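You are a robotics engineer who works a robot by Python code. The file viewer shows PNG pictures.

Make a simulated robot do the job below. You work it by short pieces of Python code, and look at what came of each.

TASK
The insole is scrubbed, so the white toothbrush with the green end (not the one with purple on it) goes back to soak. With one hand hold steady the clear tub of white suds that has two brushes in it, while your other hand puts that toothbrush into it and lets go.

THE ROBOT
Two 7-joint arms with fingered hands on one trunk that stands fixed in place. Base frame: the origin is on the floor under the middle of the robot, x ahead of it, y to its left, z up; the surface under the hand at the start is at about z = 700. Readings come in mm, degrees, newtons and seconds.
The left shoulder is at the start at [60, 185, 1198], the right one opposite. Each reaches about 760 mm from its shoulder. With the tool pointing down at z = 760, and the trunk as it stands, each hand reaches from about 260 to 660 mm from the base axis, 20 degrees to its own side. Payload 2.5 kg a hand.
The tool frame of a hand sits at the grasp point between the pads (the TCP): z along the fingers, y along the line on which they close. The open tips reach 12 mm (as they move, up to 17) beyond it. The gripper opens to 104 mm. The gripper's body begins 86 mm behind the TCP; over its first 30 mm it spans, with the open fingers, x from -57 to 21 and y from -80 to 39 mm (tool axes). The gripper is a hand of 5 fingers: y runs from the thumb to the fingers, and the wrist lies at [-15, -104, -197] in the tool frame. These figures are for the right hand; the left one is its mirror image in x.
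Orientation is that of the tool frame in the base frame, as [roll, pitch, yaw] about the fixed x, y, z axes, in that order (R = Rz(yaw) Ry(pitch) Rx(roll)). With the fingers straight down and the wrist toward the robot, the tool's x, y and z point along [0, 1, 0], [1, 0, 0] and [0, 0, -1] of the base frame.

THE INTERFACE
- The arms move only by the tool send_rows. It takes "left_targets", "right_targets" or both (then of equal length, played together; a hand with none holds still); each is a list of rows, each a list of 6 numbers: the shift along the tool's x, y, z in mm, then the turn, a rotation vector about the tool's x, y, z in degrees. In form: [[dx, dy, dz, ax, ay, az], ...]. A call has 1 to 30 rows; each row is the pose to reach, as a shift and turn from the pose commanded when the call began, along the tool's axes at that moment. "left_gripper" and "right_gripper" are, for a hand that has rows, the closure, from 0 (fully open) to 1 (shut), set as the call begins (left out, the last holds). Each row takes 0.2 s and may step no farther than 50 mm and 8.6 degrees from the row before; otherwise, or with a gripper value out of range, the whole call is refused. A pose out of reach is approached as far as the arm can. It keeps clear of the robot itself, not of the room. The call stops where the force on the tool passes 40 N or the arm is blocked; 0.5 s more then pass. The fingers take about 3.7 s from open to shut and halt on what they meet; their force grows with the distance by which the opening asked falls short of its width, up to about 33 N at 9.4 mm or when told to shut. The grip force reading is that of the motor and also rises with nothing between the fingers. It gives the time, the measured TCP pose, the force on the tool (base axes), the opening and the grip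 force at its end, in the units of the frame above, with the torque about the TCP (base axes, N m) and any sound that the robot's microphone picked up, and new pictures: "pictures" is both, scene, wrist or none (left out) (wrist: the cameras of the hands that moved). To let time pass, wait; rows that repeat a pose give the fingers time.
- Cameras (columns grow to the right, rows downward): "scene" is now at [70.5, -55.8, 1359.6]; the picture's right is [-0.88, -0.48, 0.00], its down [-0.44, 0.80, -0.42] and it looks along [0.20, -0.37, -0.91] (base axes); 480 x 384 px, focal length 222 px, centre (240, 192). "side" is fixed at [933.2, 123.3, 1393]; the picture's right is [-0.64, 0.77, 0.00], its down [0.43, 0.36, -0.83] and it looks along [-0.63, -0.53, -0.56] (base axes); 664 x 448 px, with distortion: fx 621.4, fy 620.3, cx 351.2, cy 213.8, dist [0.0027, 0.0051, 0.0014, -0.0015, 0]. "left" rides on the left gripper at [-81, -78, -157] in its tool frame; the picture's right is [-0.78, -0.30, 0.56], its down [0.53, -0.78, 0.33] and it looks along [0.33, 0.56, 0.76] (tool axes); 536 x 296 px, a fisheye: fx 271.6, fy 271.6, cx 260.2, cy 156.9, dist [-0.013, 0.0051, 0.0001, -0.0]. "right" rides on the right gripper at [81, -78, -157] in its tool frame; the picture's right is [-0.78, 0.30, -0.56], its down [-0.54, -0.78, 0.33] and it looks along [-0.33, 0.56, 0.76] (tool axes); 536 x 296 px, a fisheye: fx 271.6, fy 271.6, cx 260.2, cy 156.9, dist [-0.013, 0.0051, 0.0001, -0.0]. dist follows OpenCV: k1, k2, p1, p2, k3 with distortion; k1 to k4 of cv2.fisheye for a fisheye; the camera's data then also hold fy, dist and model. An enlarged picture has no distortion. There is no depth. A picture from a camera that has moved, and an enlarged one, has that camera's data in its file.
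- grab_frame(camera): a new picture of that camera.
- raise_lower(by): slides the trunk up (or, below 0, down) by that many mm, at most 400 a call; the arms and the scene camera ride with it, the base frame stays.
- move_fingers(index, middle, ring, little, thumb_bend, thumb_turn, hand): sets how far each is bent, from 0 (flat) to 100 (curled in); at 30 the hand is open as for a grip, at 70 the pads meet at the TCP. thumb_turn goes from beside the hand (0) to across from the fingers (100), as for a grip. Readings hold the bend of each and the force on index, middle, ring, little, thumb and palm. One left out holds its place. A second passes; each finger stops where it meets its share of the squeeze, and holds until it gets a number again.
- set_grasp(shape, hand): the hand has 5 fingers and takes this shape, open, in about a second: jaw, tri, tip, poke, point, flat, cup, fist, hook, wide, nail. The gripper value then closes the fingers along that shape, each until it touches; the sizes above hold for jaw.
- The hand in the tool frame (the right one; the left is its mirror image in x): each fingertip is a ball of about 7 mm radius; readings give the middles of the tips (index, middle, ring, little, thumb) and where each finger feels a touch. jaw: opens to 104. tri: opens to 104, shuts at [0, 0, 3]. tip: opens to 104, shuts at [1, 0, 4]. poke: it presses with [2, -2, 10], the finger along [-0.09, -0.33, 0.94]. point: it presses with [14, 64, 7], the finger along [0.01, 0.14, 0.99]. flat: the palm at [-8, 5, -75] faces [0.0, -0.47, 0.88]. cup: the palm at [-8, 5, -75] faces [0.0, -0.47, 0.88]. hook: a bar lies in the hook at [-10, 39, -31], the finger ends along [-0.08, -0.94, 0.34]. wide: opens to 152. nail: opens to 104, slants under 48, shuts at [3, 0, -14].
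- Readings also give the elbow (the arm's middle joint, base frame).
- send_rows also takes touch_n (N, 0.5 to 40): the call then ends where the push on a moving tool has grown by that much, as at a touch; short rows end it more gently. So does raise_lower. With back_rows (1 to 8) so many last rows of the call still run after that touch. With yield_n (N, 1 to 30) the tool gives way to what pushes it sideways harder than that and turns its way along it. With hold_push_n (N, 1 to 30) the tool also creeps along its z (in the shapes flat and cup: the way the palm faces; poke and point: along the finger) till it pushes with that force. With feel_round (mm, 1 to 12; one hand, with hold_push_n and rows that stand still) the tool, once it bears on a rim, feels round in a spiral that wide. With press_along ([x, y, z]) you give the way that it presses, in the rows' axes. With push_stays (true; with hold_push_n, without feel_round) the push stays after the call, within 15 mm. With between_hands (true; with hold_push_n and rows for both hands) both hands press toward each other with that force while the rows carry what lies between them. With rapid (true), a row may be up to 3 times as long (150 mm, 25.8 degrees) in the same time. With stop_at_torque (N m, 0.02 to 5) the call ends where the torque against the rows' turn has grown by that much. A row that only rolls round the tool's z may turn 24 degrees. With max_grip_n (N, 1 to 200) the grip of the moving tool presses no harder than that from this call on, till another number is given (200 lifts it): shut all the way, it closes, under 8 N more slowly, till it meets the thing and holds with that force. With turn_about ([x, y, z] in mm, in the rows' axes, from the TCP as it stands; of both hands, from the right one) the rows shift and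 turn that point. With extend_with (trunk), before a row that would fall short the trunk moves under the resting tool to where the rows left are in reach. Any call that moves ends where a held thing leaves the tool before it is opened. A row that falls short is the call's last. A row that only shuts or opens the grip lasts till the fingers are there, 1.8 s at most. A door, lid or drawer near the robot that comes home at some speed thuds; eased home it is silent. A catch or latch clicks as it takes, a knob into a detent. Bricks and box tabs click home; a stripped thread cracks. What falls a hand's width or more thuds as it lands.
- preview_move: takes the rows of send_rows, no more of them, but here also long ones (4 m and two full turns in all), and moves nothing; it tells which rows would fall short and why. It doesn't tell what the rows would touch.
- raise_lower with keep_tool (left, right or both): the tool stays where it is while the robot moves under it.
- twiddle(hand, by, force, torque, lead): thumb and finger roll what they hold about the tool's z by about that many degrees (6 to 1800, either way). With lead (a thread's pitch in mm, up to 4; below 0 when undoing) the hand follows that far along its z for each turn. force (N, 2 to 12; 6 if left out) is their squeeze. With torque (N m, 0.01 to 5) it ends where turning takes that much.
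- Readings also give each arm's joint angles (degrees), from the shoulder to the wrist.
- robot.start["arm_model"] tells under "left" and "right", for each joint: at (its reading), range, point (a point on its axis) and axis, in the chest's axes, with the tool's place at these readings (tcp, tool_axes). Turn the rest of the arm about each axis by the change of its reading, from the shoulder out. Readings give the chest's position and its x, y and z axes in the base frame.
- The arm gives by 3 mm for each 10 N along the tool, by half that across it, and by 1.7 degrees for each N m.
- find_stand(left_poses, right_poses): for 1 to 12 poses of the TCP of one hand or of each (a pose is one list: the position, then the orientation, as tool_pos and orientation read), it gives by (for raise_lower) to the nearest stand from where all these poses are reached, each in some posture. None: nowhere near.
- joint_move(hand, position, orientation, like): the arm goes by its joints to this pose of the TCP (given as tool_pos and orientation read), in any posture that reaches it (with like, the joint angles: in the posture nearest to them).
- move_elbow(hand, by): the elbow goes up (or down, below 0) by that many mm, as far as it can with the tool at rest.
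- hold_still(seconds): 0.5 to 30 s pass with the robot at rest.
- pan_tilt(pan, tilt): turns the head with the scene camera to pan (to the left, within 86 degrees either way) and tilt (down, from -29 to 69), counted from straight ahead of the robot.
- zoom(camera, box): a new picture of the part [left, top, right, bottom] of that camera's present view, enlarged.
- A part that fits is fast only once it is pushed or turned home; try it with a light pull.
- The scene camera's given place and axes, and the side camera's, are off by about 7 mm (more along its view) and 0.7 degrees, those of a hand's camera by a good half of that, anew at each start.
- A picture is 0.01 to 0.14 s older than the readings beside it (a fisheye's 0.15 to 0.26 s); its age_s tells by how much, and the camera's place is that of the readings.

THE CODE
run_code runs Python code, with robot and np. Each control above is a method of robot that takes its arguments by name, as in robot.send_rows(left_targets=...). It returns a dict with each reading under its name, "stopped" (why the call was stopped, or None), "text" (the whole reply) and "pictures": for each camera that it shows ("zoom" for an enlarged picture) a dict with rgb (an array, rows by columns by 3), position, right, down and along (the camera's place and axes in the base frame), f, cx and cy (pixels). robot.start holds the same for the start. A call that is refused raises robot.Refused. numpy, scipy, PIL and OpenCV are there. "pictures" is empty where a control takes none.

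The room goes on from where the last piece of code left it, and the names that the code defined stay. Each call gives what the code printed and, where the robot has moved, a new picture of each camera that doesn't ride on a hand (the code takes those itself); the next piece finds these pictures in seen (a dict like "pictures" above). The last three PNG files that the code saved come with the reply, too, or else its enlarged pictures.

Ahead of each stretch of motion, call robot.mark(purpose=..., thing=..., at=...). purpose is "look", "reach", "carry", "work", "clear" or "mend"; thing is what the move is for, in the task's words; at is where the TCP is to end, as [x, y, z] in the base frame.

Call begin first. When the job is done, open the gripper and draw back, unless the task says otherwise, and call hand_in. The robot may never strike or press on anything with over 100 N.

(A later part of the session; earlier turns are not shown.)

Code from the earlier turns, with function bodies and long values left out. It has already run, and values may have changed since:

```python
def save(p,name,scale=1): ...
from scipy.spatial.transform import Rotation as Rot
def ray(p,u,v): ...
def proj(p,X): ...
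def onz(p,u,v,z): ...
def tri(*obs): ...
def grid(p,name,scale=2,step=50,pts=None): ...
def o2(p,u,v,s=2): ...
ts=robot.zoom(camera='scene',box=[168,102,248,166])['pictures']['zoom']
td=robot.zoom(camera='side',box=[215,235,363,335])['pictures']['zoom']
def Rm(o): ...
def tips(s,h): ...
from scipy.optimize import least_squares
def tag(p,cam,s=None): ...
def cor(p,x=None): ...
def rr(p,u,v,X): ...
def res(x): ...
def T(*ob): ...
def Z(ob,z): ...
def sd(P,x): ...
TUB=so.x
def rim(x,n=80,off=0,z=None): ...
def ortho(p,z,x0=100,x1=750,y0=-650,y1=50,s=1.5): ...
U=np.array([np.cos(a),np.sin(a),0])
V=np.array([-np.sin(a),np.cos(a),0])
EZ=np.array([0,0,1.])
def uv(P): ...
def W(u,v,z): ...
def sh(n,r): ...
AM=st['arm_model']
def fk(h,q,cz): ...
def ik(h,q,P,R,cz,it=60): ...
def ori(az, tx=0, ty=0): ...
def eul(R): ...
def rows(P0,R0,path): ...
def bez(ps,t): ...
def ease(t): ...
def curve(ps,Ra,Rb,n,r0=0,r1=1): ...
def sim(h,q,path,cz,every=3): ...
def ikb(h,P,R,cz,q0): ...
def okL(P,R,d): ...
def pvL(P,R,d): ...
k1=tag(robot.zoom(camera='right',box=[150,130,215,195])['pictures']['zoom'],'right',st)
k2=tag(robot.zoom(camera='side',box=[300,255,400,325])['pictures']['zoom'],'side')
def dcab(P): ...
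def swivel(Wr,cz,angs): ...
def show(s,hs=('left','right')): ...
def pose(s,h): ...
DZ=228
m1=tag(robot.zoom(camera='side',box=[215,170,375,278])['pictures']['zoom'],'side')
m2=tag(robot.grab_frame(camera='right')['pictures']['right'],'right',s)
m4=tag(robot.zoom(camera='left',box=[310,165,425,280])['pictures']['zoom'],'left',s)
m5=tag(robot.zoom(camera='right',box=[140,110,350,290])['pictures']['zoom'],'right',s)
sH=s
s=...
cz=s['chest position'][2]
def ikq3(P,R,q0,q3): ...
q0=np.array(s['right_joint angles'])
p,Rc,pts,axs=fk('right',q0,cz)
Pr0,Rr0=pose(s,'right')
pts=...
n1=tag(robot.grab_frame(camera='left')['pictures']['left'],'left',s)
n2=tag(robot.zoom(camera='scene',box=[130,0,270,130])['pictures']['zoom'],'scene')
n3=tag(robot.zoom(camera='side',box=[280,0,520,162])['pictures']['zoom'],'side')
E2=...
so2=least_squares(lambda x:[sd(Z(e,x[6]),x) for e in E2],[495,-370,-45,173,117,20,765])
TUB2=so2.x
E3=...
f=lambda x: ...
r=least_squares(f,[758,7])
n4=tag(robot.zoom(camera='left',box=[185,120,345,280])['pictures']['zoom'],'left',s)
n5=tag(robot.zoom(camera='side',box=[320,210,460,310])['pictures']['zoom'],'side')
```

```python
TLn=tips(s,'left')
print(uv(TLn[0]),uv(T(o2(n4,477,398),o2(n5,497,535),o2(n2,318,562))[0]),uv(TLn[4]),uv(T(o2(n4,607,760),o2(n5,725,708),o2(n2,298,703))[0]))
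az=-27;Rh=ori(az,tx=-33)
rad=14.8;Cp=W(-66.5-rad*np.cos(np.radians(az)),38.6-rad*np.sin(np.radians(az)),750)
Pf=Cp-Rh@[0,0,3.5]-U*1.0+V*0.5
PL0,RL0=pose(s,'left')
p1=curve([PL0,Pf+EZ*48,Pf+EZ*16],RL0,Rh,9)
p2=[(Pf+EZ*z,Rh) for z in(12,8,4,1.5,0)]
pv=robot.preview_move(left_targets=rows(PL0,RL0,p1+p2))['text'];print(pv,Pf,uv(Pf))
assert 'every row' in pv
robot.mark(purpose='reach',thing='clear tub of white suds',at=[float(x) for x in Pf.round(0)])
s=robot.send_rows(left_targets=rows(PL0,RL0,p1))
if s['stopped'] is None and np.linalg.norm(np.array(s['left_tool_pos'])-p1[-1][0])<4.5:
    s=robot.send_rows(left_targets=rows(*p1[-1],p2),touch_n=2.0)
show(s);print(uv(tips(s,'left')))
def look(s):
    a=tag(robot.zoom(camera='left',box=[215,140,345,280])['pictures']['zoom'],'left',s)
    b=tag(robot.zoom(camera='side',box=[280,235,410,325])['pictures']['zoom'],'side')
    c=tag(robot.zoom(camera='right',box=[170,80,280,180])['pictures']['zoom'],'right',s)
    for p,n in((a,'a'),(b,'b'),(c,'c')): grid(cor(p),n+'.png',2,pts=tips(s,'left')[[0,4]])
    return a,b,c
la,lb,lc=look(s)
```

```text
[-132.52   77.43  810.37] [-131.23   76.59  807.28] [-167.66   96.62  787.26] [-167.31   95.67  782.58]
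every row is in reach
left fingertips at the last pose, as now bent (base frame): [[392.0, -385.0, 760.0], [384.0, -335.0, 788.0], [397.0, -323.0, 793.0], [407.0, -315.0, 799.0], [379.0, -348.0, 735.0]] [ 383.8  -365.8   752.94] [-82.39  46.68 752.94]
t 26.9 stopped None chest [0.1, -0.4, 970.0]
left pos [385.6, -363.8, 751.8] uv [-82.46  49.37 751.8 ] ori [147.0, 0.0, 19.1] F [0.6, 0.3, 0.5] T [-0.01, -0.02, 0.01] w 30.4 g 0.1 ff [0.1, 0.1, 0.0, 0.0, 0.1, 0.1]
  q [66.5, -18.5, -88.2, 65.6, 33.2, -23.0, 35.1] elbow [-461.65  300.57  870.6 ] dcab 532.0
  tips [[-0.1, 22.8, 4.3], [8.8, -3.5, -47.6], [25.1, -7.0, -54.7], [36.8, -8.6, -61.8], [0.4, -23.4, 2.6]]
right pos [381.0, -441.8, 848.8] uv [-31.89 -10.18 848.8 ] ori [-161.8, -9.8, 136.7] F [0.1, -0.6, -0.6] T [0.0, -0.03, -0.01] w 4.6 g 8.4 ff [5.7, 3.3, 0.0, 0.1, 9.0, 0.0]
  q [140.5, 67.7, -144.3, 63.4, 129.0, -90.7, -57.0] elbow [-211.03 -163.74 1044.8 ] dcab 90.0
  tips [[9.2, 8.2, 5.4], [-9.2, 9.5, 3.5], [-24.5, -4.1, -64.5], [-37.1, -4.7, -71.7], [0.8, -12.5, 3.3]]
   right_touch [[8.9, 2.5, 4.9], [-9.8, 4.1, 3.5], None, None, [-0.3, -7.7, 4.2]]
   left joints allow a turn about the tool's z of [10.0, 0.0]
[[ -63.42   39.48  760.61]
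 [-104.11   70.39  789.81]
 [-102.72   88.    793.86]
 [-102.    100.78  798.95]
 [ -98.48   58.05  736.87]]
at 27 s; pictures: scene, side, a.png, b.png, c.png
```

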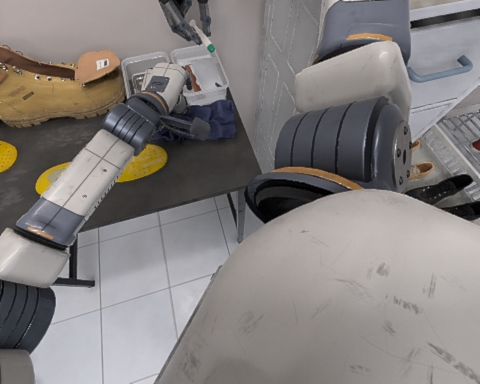

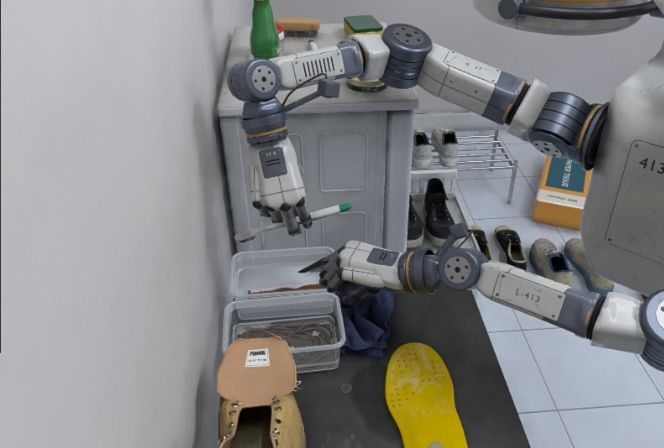

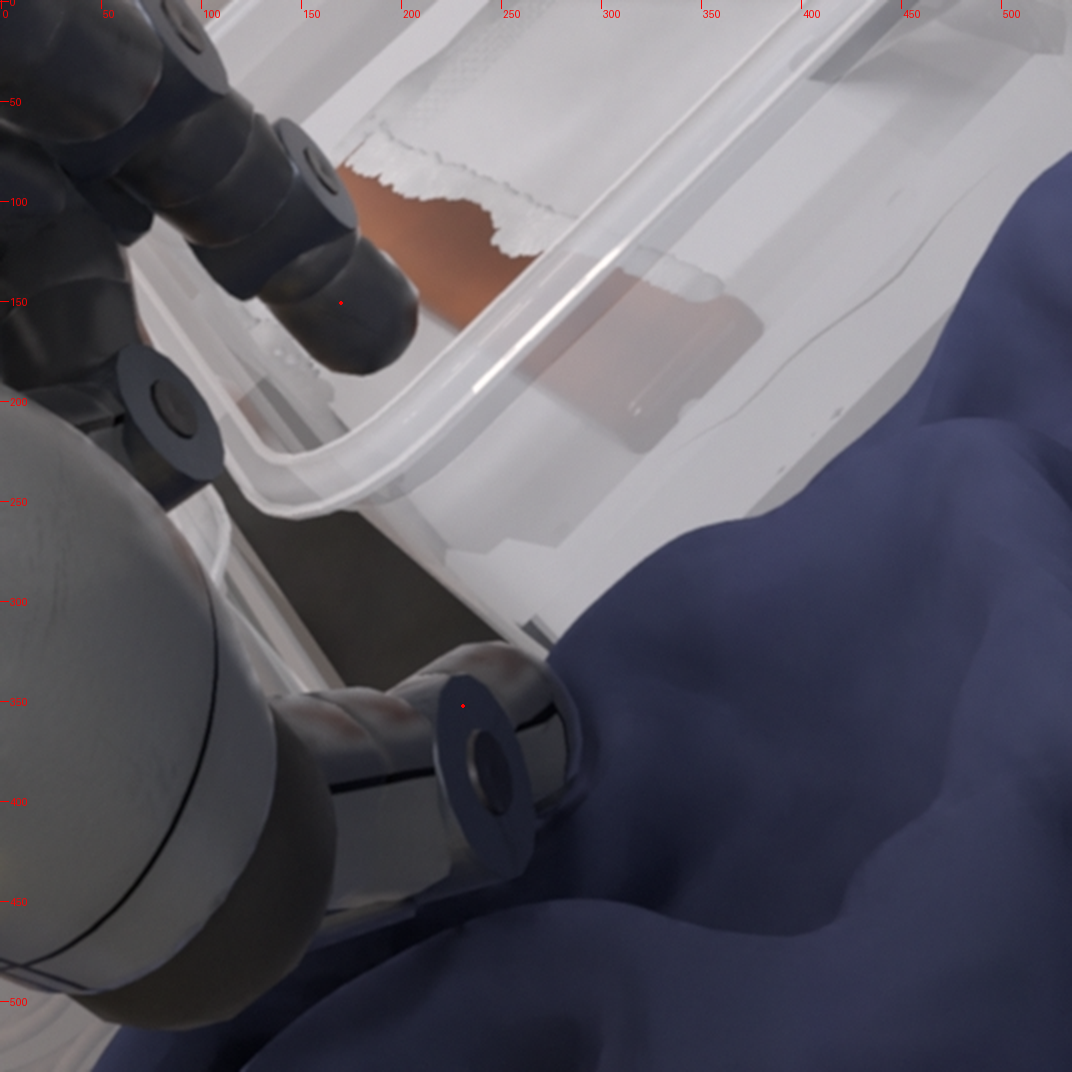

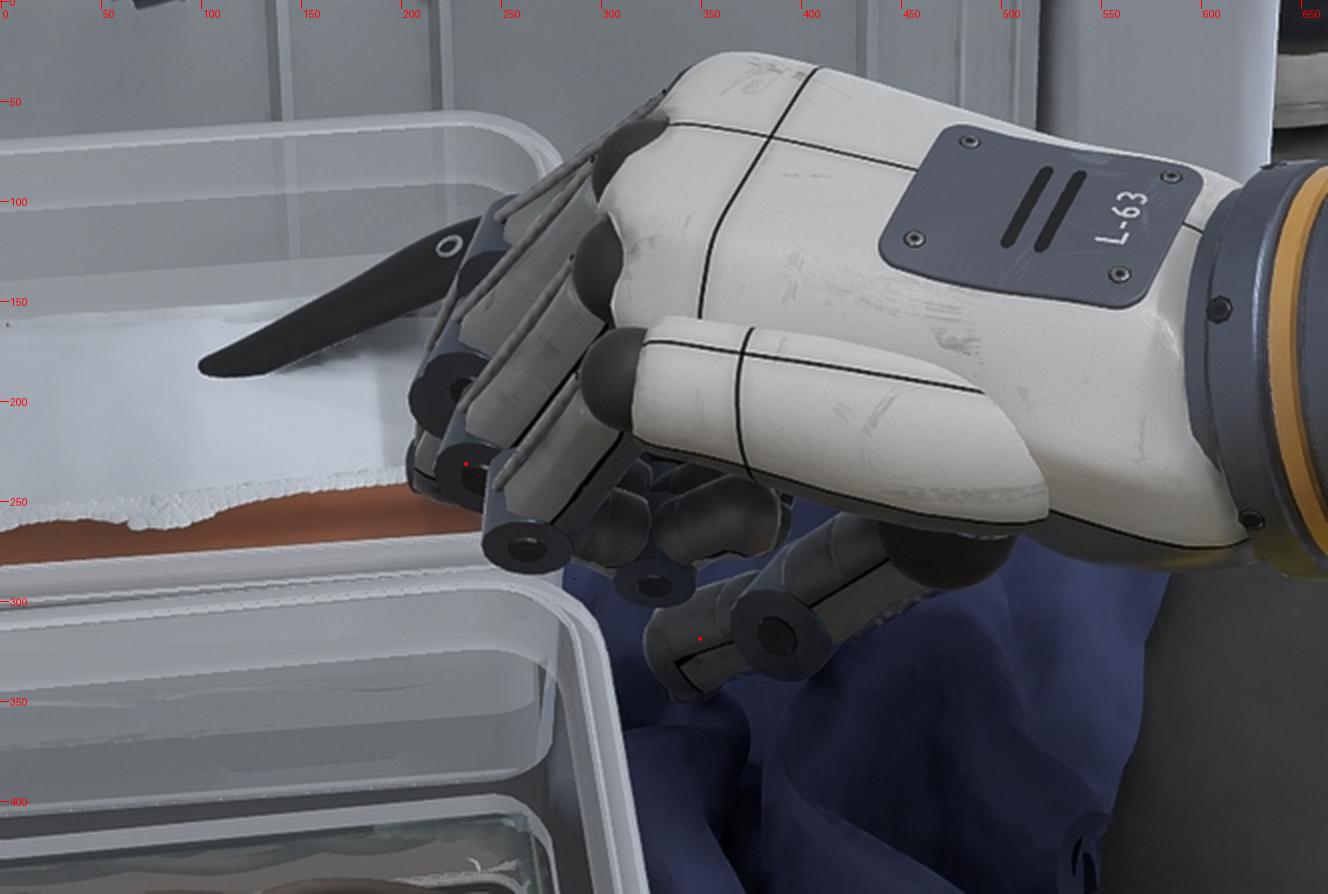

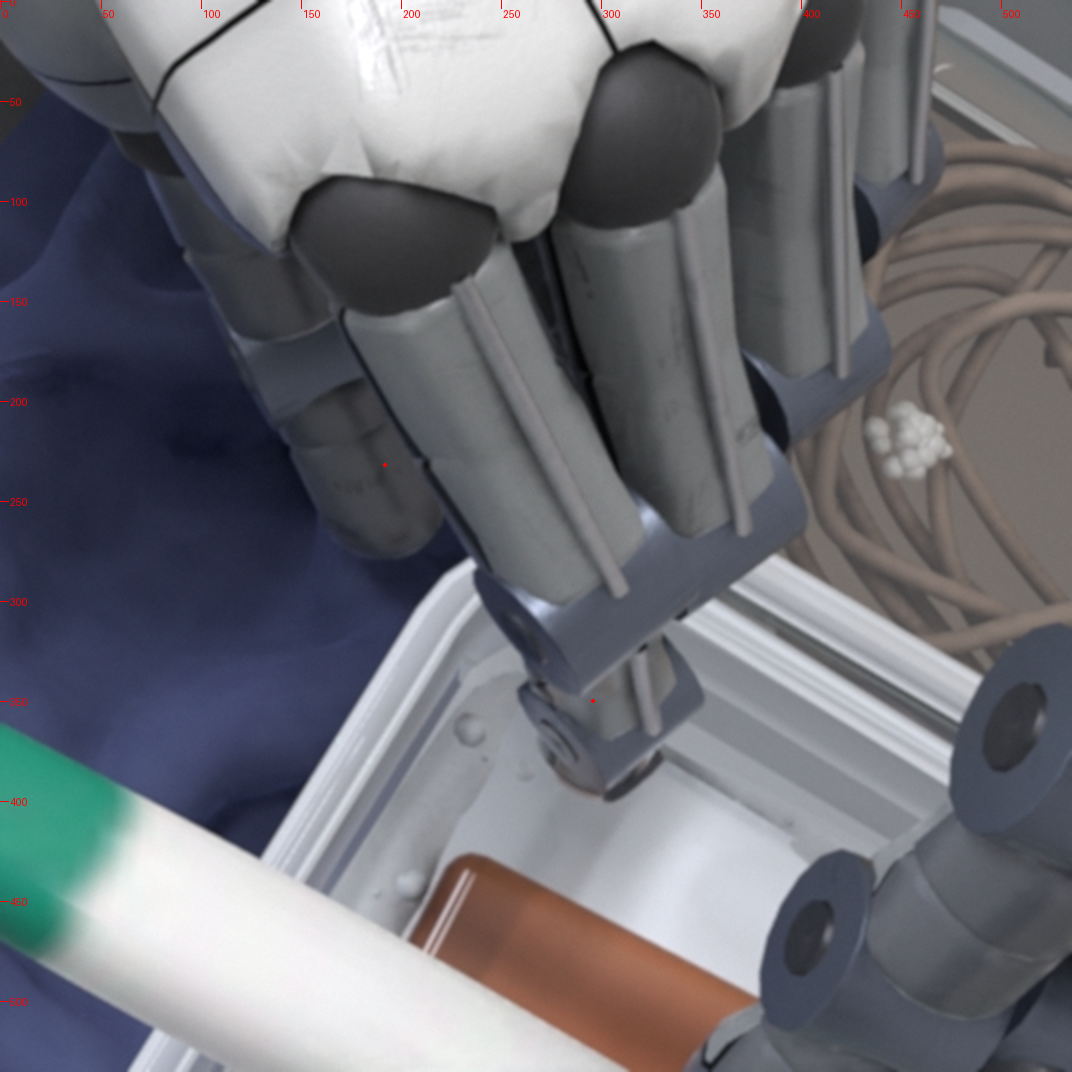

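```python
ix=T(o2(la,352,305),o2(lb,452,462),o2(lc,598,735));th=T(o2(la,500,735),o2(lb,690,645),o2(lc,380,495))
sh('index',ix);sh('thumb',th);mid=(ix[0]+th[0])/2;print(uv(mid),sd(mid,TUB),sd(ix[0],TUB),sd(th[0],TUB))
print([round(sd(Z(o2(lc,*q),756),TUB),1) for q in[(265,855),(420,605),(465,560)]],[round(sd(Z(o2(la,*q),758),TUB),1) for q in[(290,455),(350,432),(460,335)]])
print(uv(T(o2(lc,910,440),o2(k1,712,112))[0]),uv([453.54,-350.17,717.32]),uv(Z(o2(lc,910,440),717.3)))
```

```text
index [ 392.89 -387.01  758.8 ] [-61.16  37.64 758.8 ] [1.2, 0.7, 0.8]
thumb [ 379.42 -348.33  732.28] [-97.62  56.28 732.28] [1.7, 1.4, 0.5]
[-79.39  46.96 745.54] -4.673101182770248 -20.96011155900178 15.755838674562334
[np.float64(-1.1), np.float64(-1.0), np.float64(-0.6)] [np.float64(-1.3), np.float64(-1.3), np.float64(-2.2)]
[-41.53 107.7  715.27] [-42.77 106.18 717.32] [-41.54 107.64 717.3 ]
at 27 s; pictures: none, as the robot has not moved
```

```python
robot.mark(purpose='work',thing='clear tub of white suds',at=[float(x) for x in Pf.round(0)])
s=robot.send_rows(left_targets=[[0]*6]*2,left_gripper=1.0,max_grip_n=4.5);show(s);print(uv(tips(s,'left')))
la,lb,lc=look(s)
t2=tag(robot.zoom(camera='side',box=[215,235,363,335])['pictures']['zoom'],'side');grid(cor(t2),'b.png',pts=rim(TUB))
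```

```text
t 28.8 stopped None chest [0.2, -0.5, 970.0]
left pos [385.8, -363.7, 751.9] uv [-82.39  49.59 751.9 ] ori [147.1, 0.1, 19.2] F [-0.1, -0.8, 0.2] T [0.02, 0.05, 0.03] w 2.0 g 5.0 ff [4.7, 0.0, 0.1, 0.1, 4.2, 0.0]
  q [66.6, -18.5, -88.1, 65.6, 33.3, -23.2, 35.2] elbow [-460.35  304.71  875.8 ] dcab 535.0
  tips [[-1.5, 9.5, 4.1], [9.0, -3.7, -52.8], [25.0, -7.2, -60.6], [35.9, -7.6, -66.6], [-0.4, -9.6, 3.3]]
right pos [381.1, -441.8, 848.7] uv [-31.81 -10.11 848.7 ] ori [-161.8, -9.8, 136.7] F [-1.1, 0.4, 0.3] T [0.0, 0.0, -0.02] w 4.6 g 8.5 ff [5.6, 3.4, 0.0, 0.0, 8.9, 0.0]
  q [140.5, 67.7, -144.3, 63.4, 129.0, -90.7, -57.0] elbow [-211.03 -163.74 1044.8 ] dcab 90.0
  tips [[9.2, 8.2, 5.4], [-9.2, 9.5, 3.5], [-24.5, -4.1, -64.5], [-37.1, -4.7, -71.7], [0.8, -12.5, 3.3]]
   left_mean force [0.44, 0.0, 0.11]
   left_touch [[-3.6, 6.3, -1.9], None, None, None, [2.2, -3.8, 4.7]]
   right_mean force [-0.03, 0.17, -0.19]
   right_touch [[8.5, 3.2, 4.9], [-8.9, 4.4, 4.6], None, None, [-0.3, -7.9, 4.4]]
   left joints allow a turn about the tool's z of [10.0, 0.0]
[[ -73.98   43.61  753.62]
 [-106.55   72.14  794.21]
 [-105.65   89.66  798.83]
 [-103.89  101.01  803.63]
 [ -88.16   52.07  743.92]]
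at 29 s; pictures: scene, side, a.png, c.png, b.png
```

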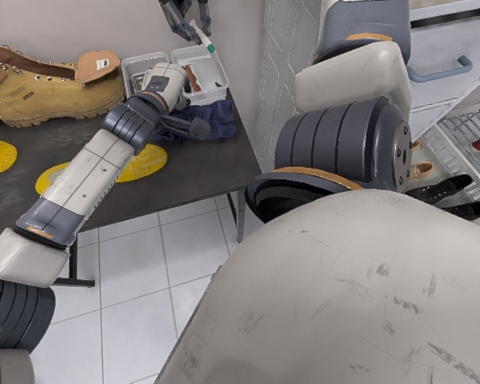

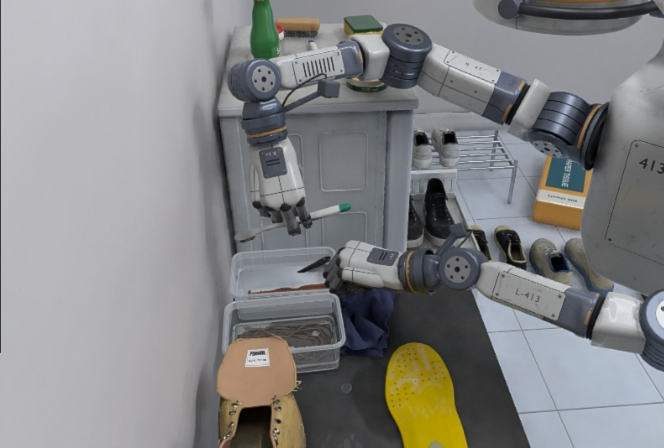

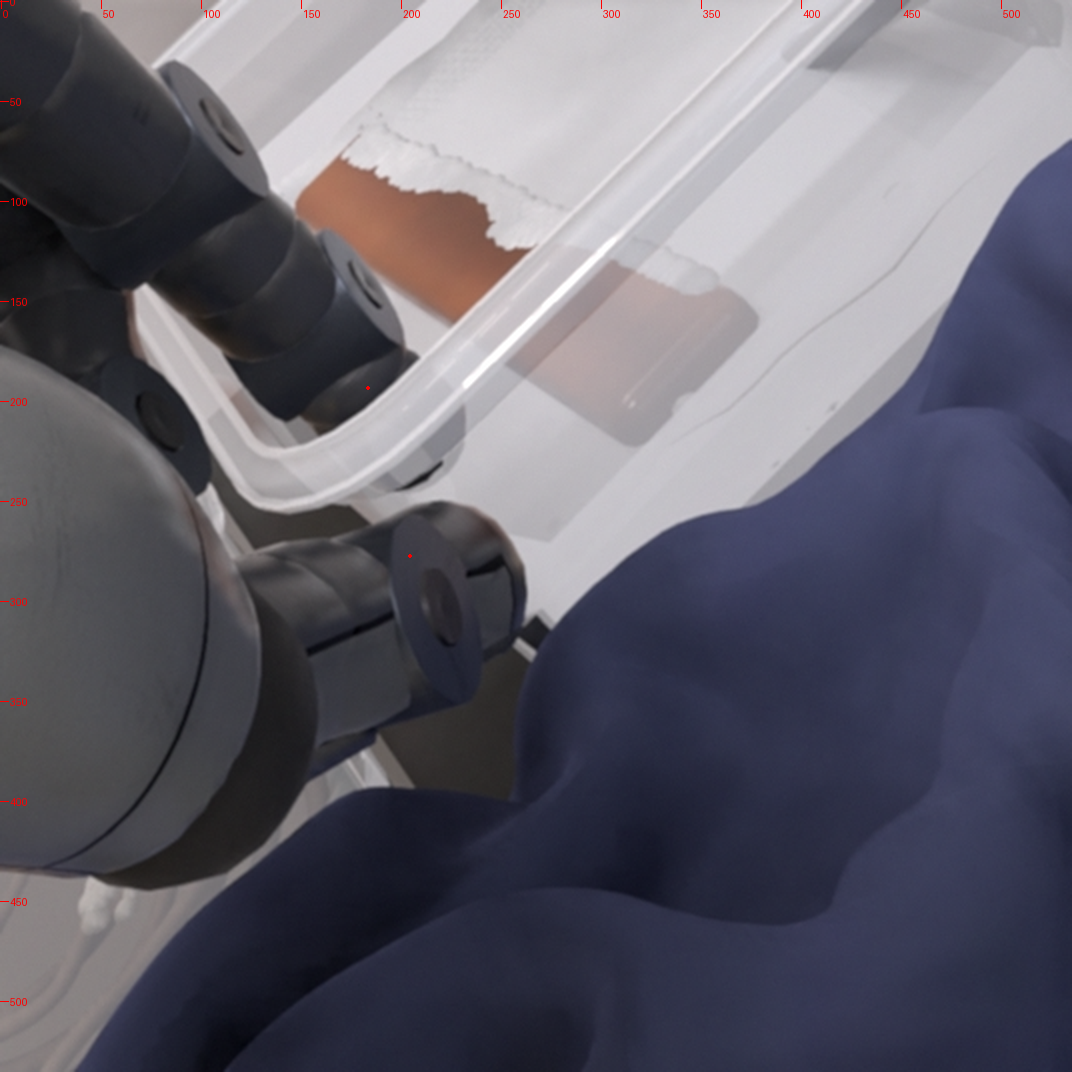

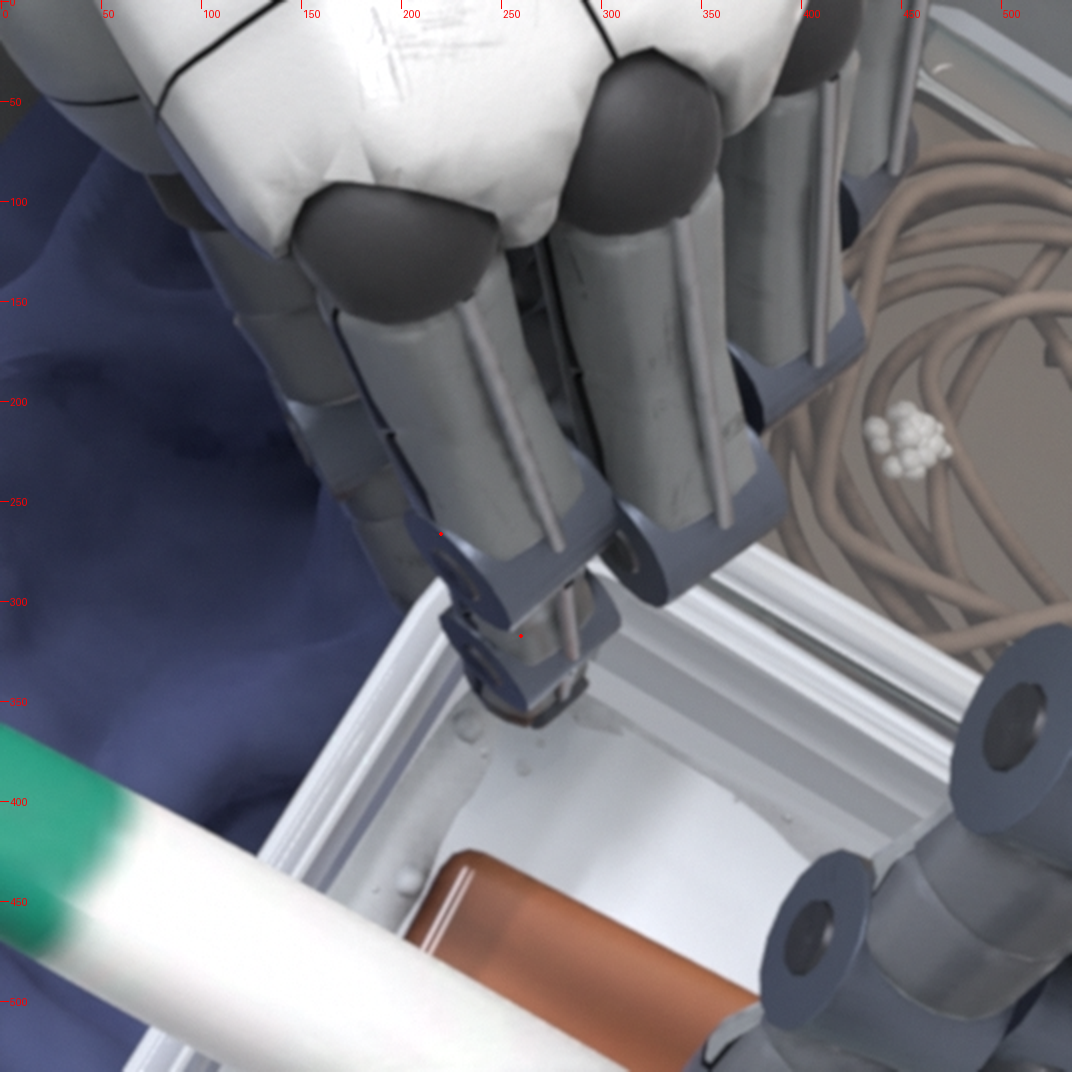

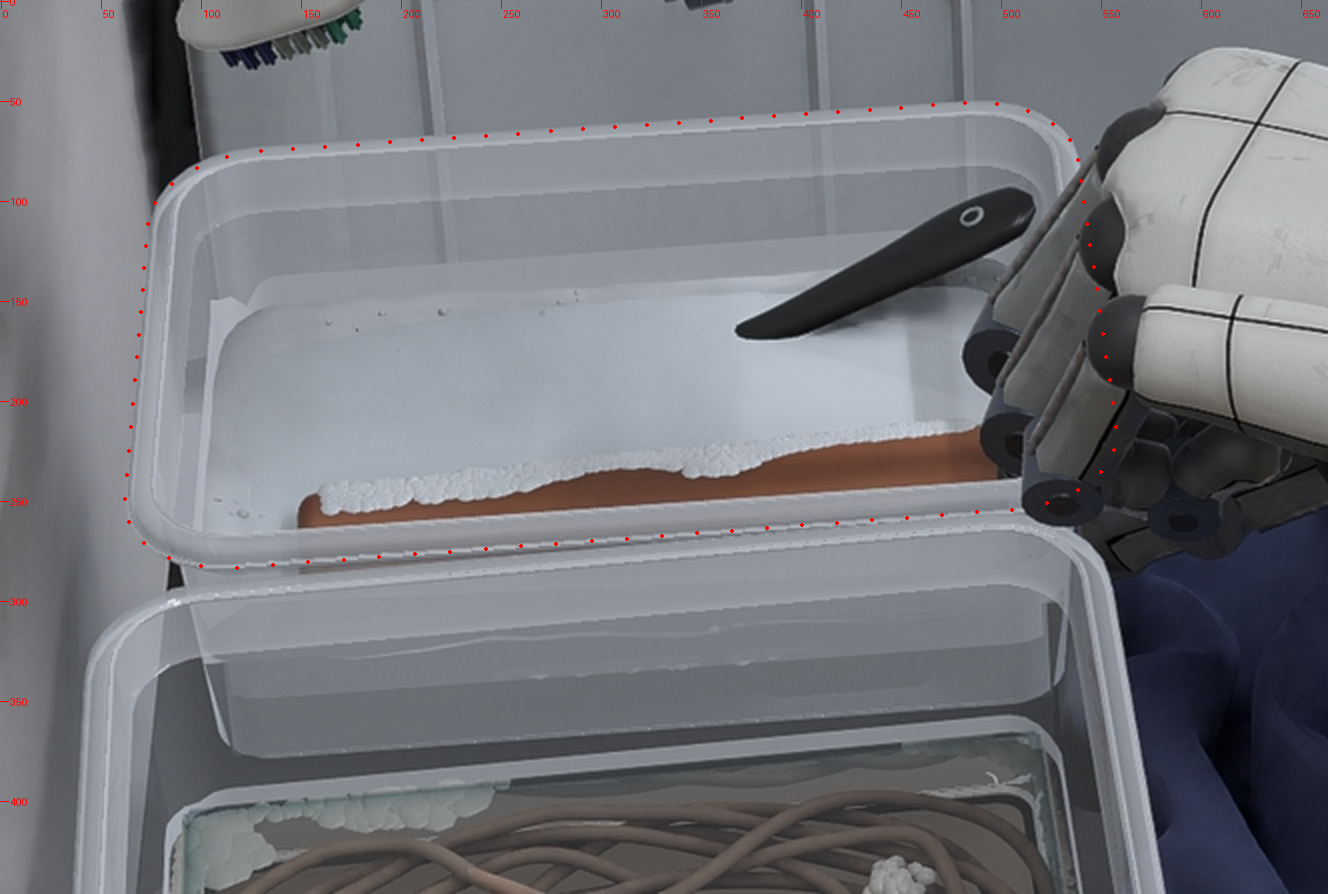

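```python
PH,RH=pose(sH,'right')
bE=RH.T@(np.array([318.52,-392.87,863.04])-PH);bH=RH.T@(np.array([457.23,-513.68,821.3])-PH);print(bE,bH)
Rp=ori(90.5,ty=15,tx=30);Pp=W(-32.5,-7,752)
e_,h_=uv(Pp+Rp@bE),uv(Pp+Rp@bH);print('end',e_,'head',h_,'at rim',e_+(h_-e_)*(-81-e_[0])/(h_[0]-e_[0]),'wrist',uv(Pp+Rp@[-15,-104,-197]),'cam',uv(Pp+Rp@[81,-78,-157]))
Pr0,Rr0=pose(s,'right')
p1=curve([Pr0,Pp+EZ*22],Rr0,Rp,9,0,.85)
pv=robot.preview_move(right_targets=rows(Pr0,Rr0,p1+[(Pp,Rp)]))['text'];print(pv)
assert 'every row' in pv
robot.mark(purpose='carry',thing='white toothbrush with the green end',at=[float(x) for x in Pp.round(0)])
s=robot.send_rows(right_targets=rows(Pr0,Rr0,p1));show(s);CR=p1[-1]
def look2(s):
    a=tag(robot.zoom(camera='left',box=[230,70,420,230])['pictures']['zoom'],'left',s)
    b=tag(robot.zoom(camera='side',box=[215,225,375,333])['pictures']['zoom'],'side')
    c=tag(robot.zoom(camera='right',box=[130,100,370,296])['pictures']['zoom'],'right',s)
    for p,n in((a,'a'),(b,'b'),(c,'c')): grid(cor(p),n+'.png',2)
    return a,b,c
la,lb,lc=look2(s)
```

```text
[80.95 -7.34  3.05] [-107.26    2.69   10.47]
end [-110.36  -15.56  773.94] head [ 68.43  -9.02 714.19] at rim [-81.   -14.49 764.13] wrist [ 39.53   2.06 963.14] cam [-65.55   3.66 941.97]
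every row is in reach
right fingertips at the last pose, as now bent (base frame): [[378.0, -428.0, 747.0], [392.0, -439.0, 743.0], [432.0, -445.0, 802.0], [443.0, -452.0, 805.0], [375.0, -449.0, 756.0]]
t 31.2 stopped None chest [0.2, -0.4, 970.2]
left pos [385.6, -363.8, 752.0] uv [-82.46  49.37 752.  ] ori [147.1, 0.1, 19.2] F [-0.3, 0.1, -0.9] T [0.01, 0.04, 0.04] w 1.6 g 4.4 ff [4.6, 0.1, 0.1, 0.0, 4.4, 0.0]
  q [66.6, -18.5, -88.1, 65.6, 33.3, -23.2, 35.2] elbow [-460.35  304.71  875.8 ] dcab 535.0
  tips [[-1.0, 8.2, 4.0], [8.4, -2.0, -54.8], [24.9, -6.2, -63.3], [37.0, -6.9, -69.1], [-0.8, -9.2, 3.4]]
right pos [383.4, -439.4, 774.3] uv [-31.81  -6.79 774.3 ] ori [-150.4, -15.0, 136.5] F [-0.1, -0.4, -0.4] T [-0.03, 0.01, -0.02] w 4.6 g 8.0 ff [5.5, 3.5, 0.1, 0.1, 9.0, 0.1]
  q [114.2, 63.2, -128.1, 57.8, 122.2, -90.8, -56.6] elbow [-186.21 -126.46 1013.6 ] dcab 82.0
  tips [[9.2, 8.2, 5.4], [-9.2, 9.5, 3.5], [-24.5, -4.1, -64.5], [-37.1, -4.7, -71.7], [0.8, -12.5, 3.3]]
   left_touch [[-3.8, 6.0, -2.1], None, None, None, [1.3, -3.9, 6.9]]
   right_touch [[9.2, 3.1, 4.7], [-9.2, 4.0, 4.2], None, None, [-0.1, -8.5, 4.3]]
   right joints allow a turn about the tool's z of [170.0, -30.0]
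at 31 s; pictures: scene, side, a.png, b.png, c.png
```

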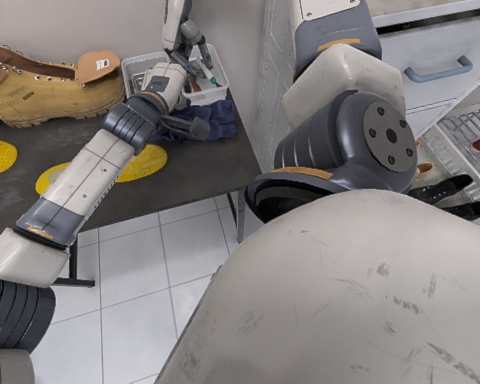

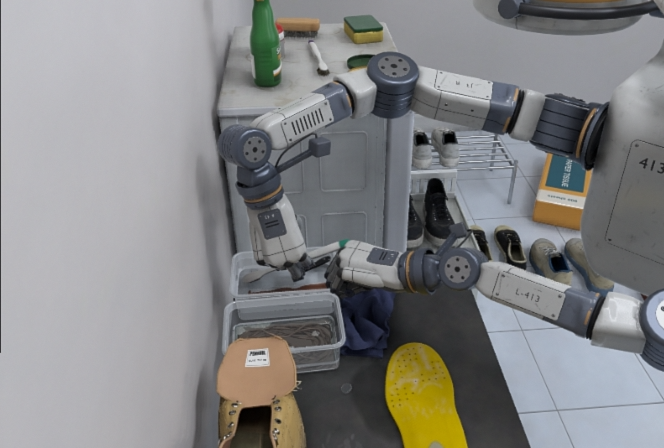

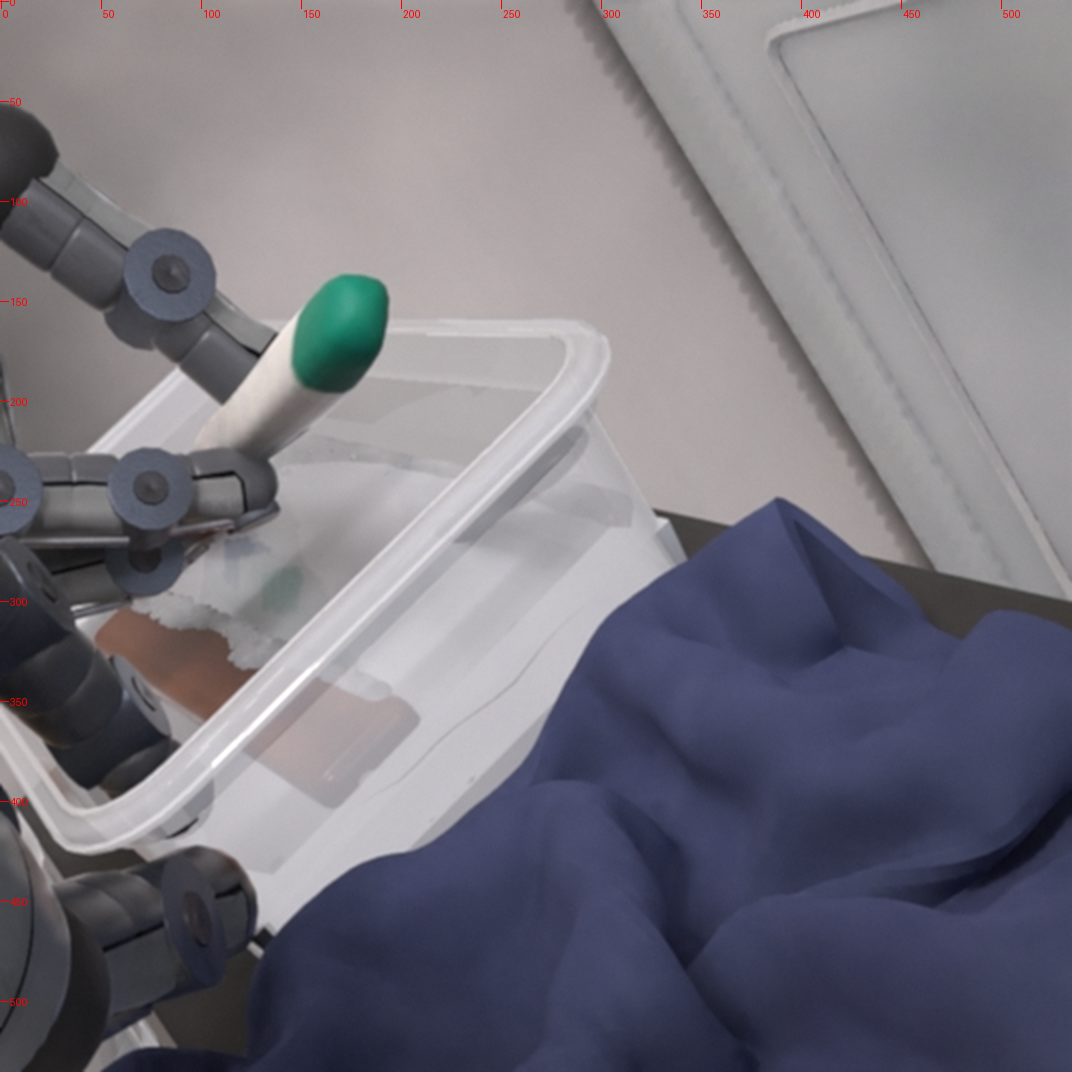

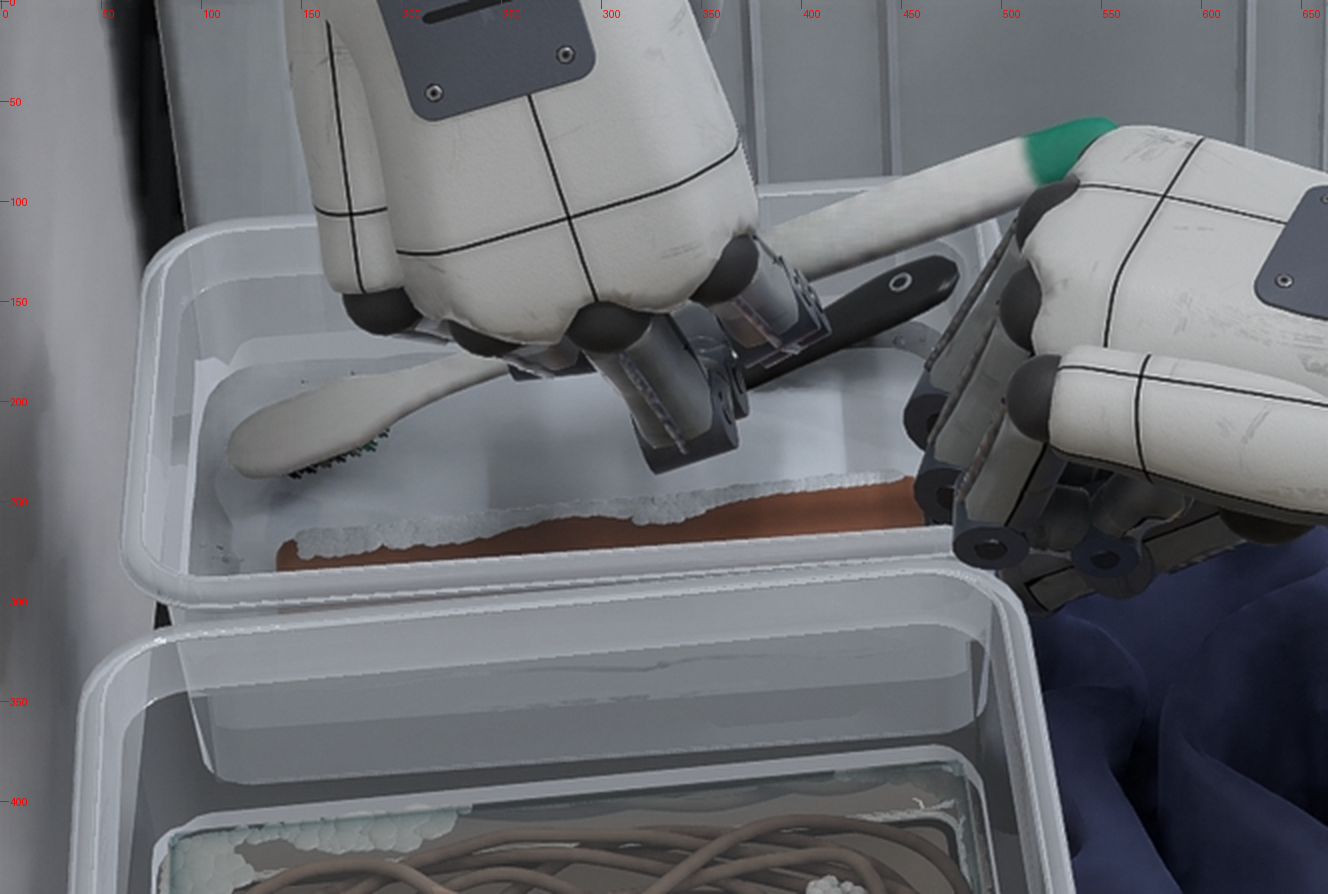

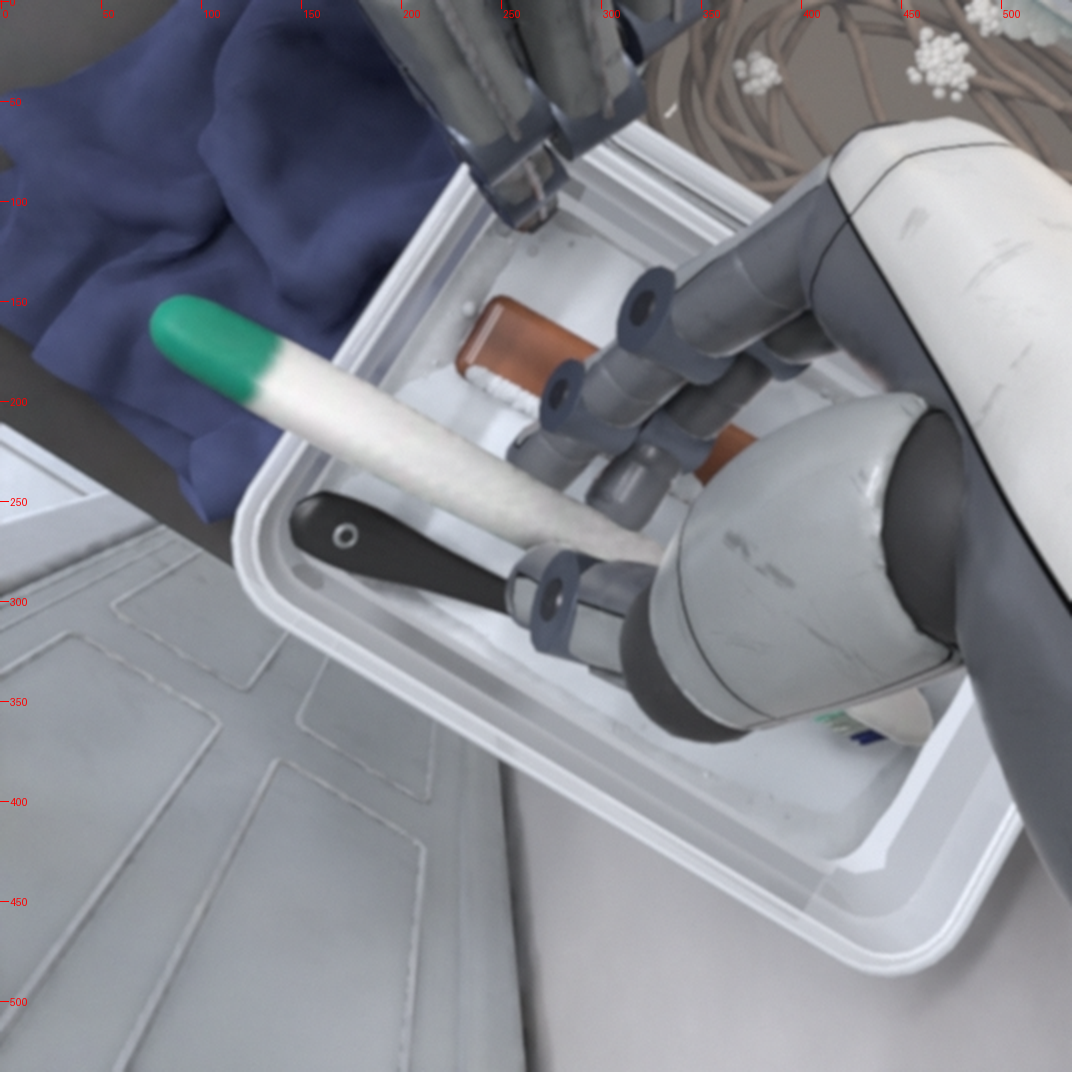

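```python
sh('head tip',T(o2(lb,228,452),o2(lc,930,730)))
sh('green border',T(o2(lb,1027,158),o2(lc,270,365)))
sh('green end',T(o2(la,368,295),o2(lc,153,315)))
sh('index PIP axle',T(o2(la,0,490),o2(lc,645,308),o2(lb,812,305)))
sh('index DIP axle',T(o2(la,150,490),o2(lc,561,392)))
cz=s['chest position'][2];q0=np.array(s['right_joint angles'])
def cyl(c,a,r=45,h=47):
    b=np.cross(a,[1,0,0]);b/=np.linalg.norm(b);d=np.cross(a,b);t=np.linspace(0,6.28,36)[:,None]
    return np.vstack([c+a*k+r*(np.cos(t)*b+np.sin(t)*d) for k in np.linspace(-h,h,7)])
for R,P in[(Rp,Pp),(ori(90.5,ty=16,tx=32),Pp),(ori(90.5,ty=16,tx=32),Pp+EZ*100)]:
    print()
    for q3 in(-135,-128,-120,-110,-100,-90,-80):
        q,e=ikq3(P,R,q0,q3);_,_,pts,axs=fk('right',q,cz);print('   ',q.round(0),round(e,1),uv(pts[3]).round(0),dcab(cyl(pts[3],axs[3])).min().round(0))
e1=tag(robot.zoom(camera='scene',box=[250,0,480,184])['pictures']['zoom'],'scene')
e2=tag(robot.zoom(camera='side',box=[200,30,470,212])['pictures']['zoom'],'side')
_,_,pts,axs=fk('right',q0,cz)
edge=[W(u,-187,958) for u in range(-250,100,10)]
grid(cor(e1),'a.png',pts=edge);grid(cor(e2),'b.png',pts=np.vstack([edge,cyl(np.array(s['right_elbow']),axs[3])[np.r_[0:36,216:252]]]))
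```

```text
head tip [ 456.08 -509.62  738.41] [ 69.25  -7.32 738.41] [0.4, 0.4]
green border [ 337.42 -401.87  794.22] [-90.98 -11.44 794.22] [0.4, 0.4]
green end [ 321.35 -389.96  794.57] [-110.82  -13.93  794.57] [0.6, 0.6]
index PIP axle [ 398.76 -403.64  793.53] [-45.42  29.67 793.53] [0.6, 1.2, 1.1]
index DIP axle [ 384.66 -415.69  776.09] [-47.28  11.22 776.09] [0.2, 0.2]

    [ 114.   62. -135.   58.  126.  -86.  -59.] 0.0 [-185. -121. 1015.] 32.0
    [ 111.   63. -128.   58.  122.  -88.  -58.] 0.0 [-185. -124. 1007.] 21.0
    [ 107.   64. -120.   58.  118.  -90.  -56.] 0.0 [-184. -127.  998.] 9.0
    [ 101.   65. -110.   58.  113.  -92.  -55.] 0.0 [-184. -130.  988.] 4.0
    [  95.   66. -100.   58.  109.  -95.  -54.] 0.0 [-184. -131.  978.] 6.0
    [ 89.  66. -90.  58. 105. -97. -54.] 0.0 [-184. -132.  968.] 10.0
    [  83.   66.  -80.   58.  100. -100.  -53.] 0.0 [-185. -132.  958.] 11.0

    [ 113.   60. -135.   56.  127.  -88.  -59.] 0.0 [-182. -111. 1015.] 37.0
    [ 109.   61. -128.   56.  123.  -89.  -58.] 0.0 [-182. -115. 1007.] 26.0
    [ 105.   62. -120.   56.  118.  -92.  -57.] 0.0 [-182. -118.  998.] 15.0
    [ 100.   63. -110.   56.  113.  -94.  -56.] 0.0 [-182. -121.  988.] 13.0
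    [  94.   64. -100.   56.  108.  -97.  -55.] 0.0 [-181. -122.  977.] 15.0
    [ 89.  64. -90.  56. 103. -99. -54.] 0.0 [-182. -123.  967.] 19.0
    [  83.   64.  -80.   56.   99. -102.  -53.] 0.0 [-182. -123.  957.] 20.0

    [ 125.   57. -135.   51.  126. -102.  -58.] 0.0 [-190. -107. 1051.] 63.0
    [ 122.   58. -128.   51.  122. -104.  -57.] 0.0 [-188. -109. 1043.] 53.0
    [ 118.   59. -120.   51.  117. -106.  -55.] 0.0 [-186. -111. 1034.] 43.0
    [ 114.   60. -110.   51.  112. -108.  -54.] 0.0 [-184. -112. 1024.] 35.0
    [ 108.   61. -100.   51.  107. -111.  -53.] 0.0 [-182. -112. 1014.] 33.0
    [ 103.   61.  -90.   51.  101. -113.  -53.] 0.0 [-181. -111. 1004.] 37.0
    [  98.   62.  -80.   52.   97. -115.  -51.] 3.6 [-180. -113.  994.] 36.0
at 31 s; pictures: a.png, b.png
```

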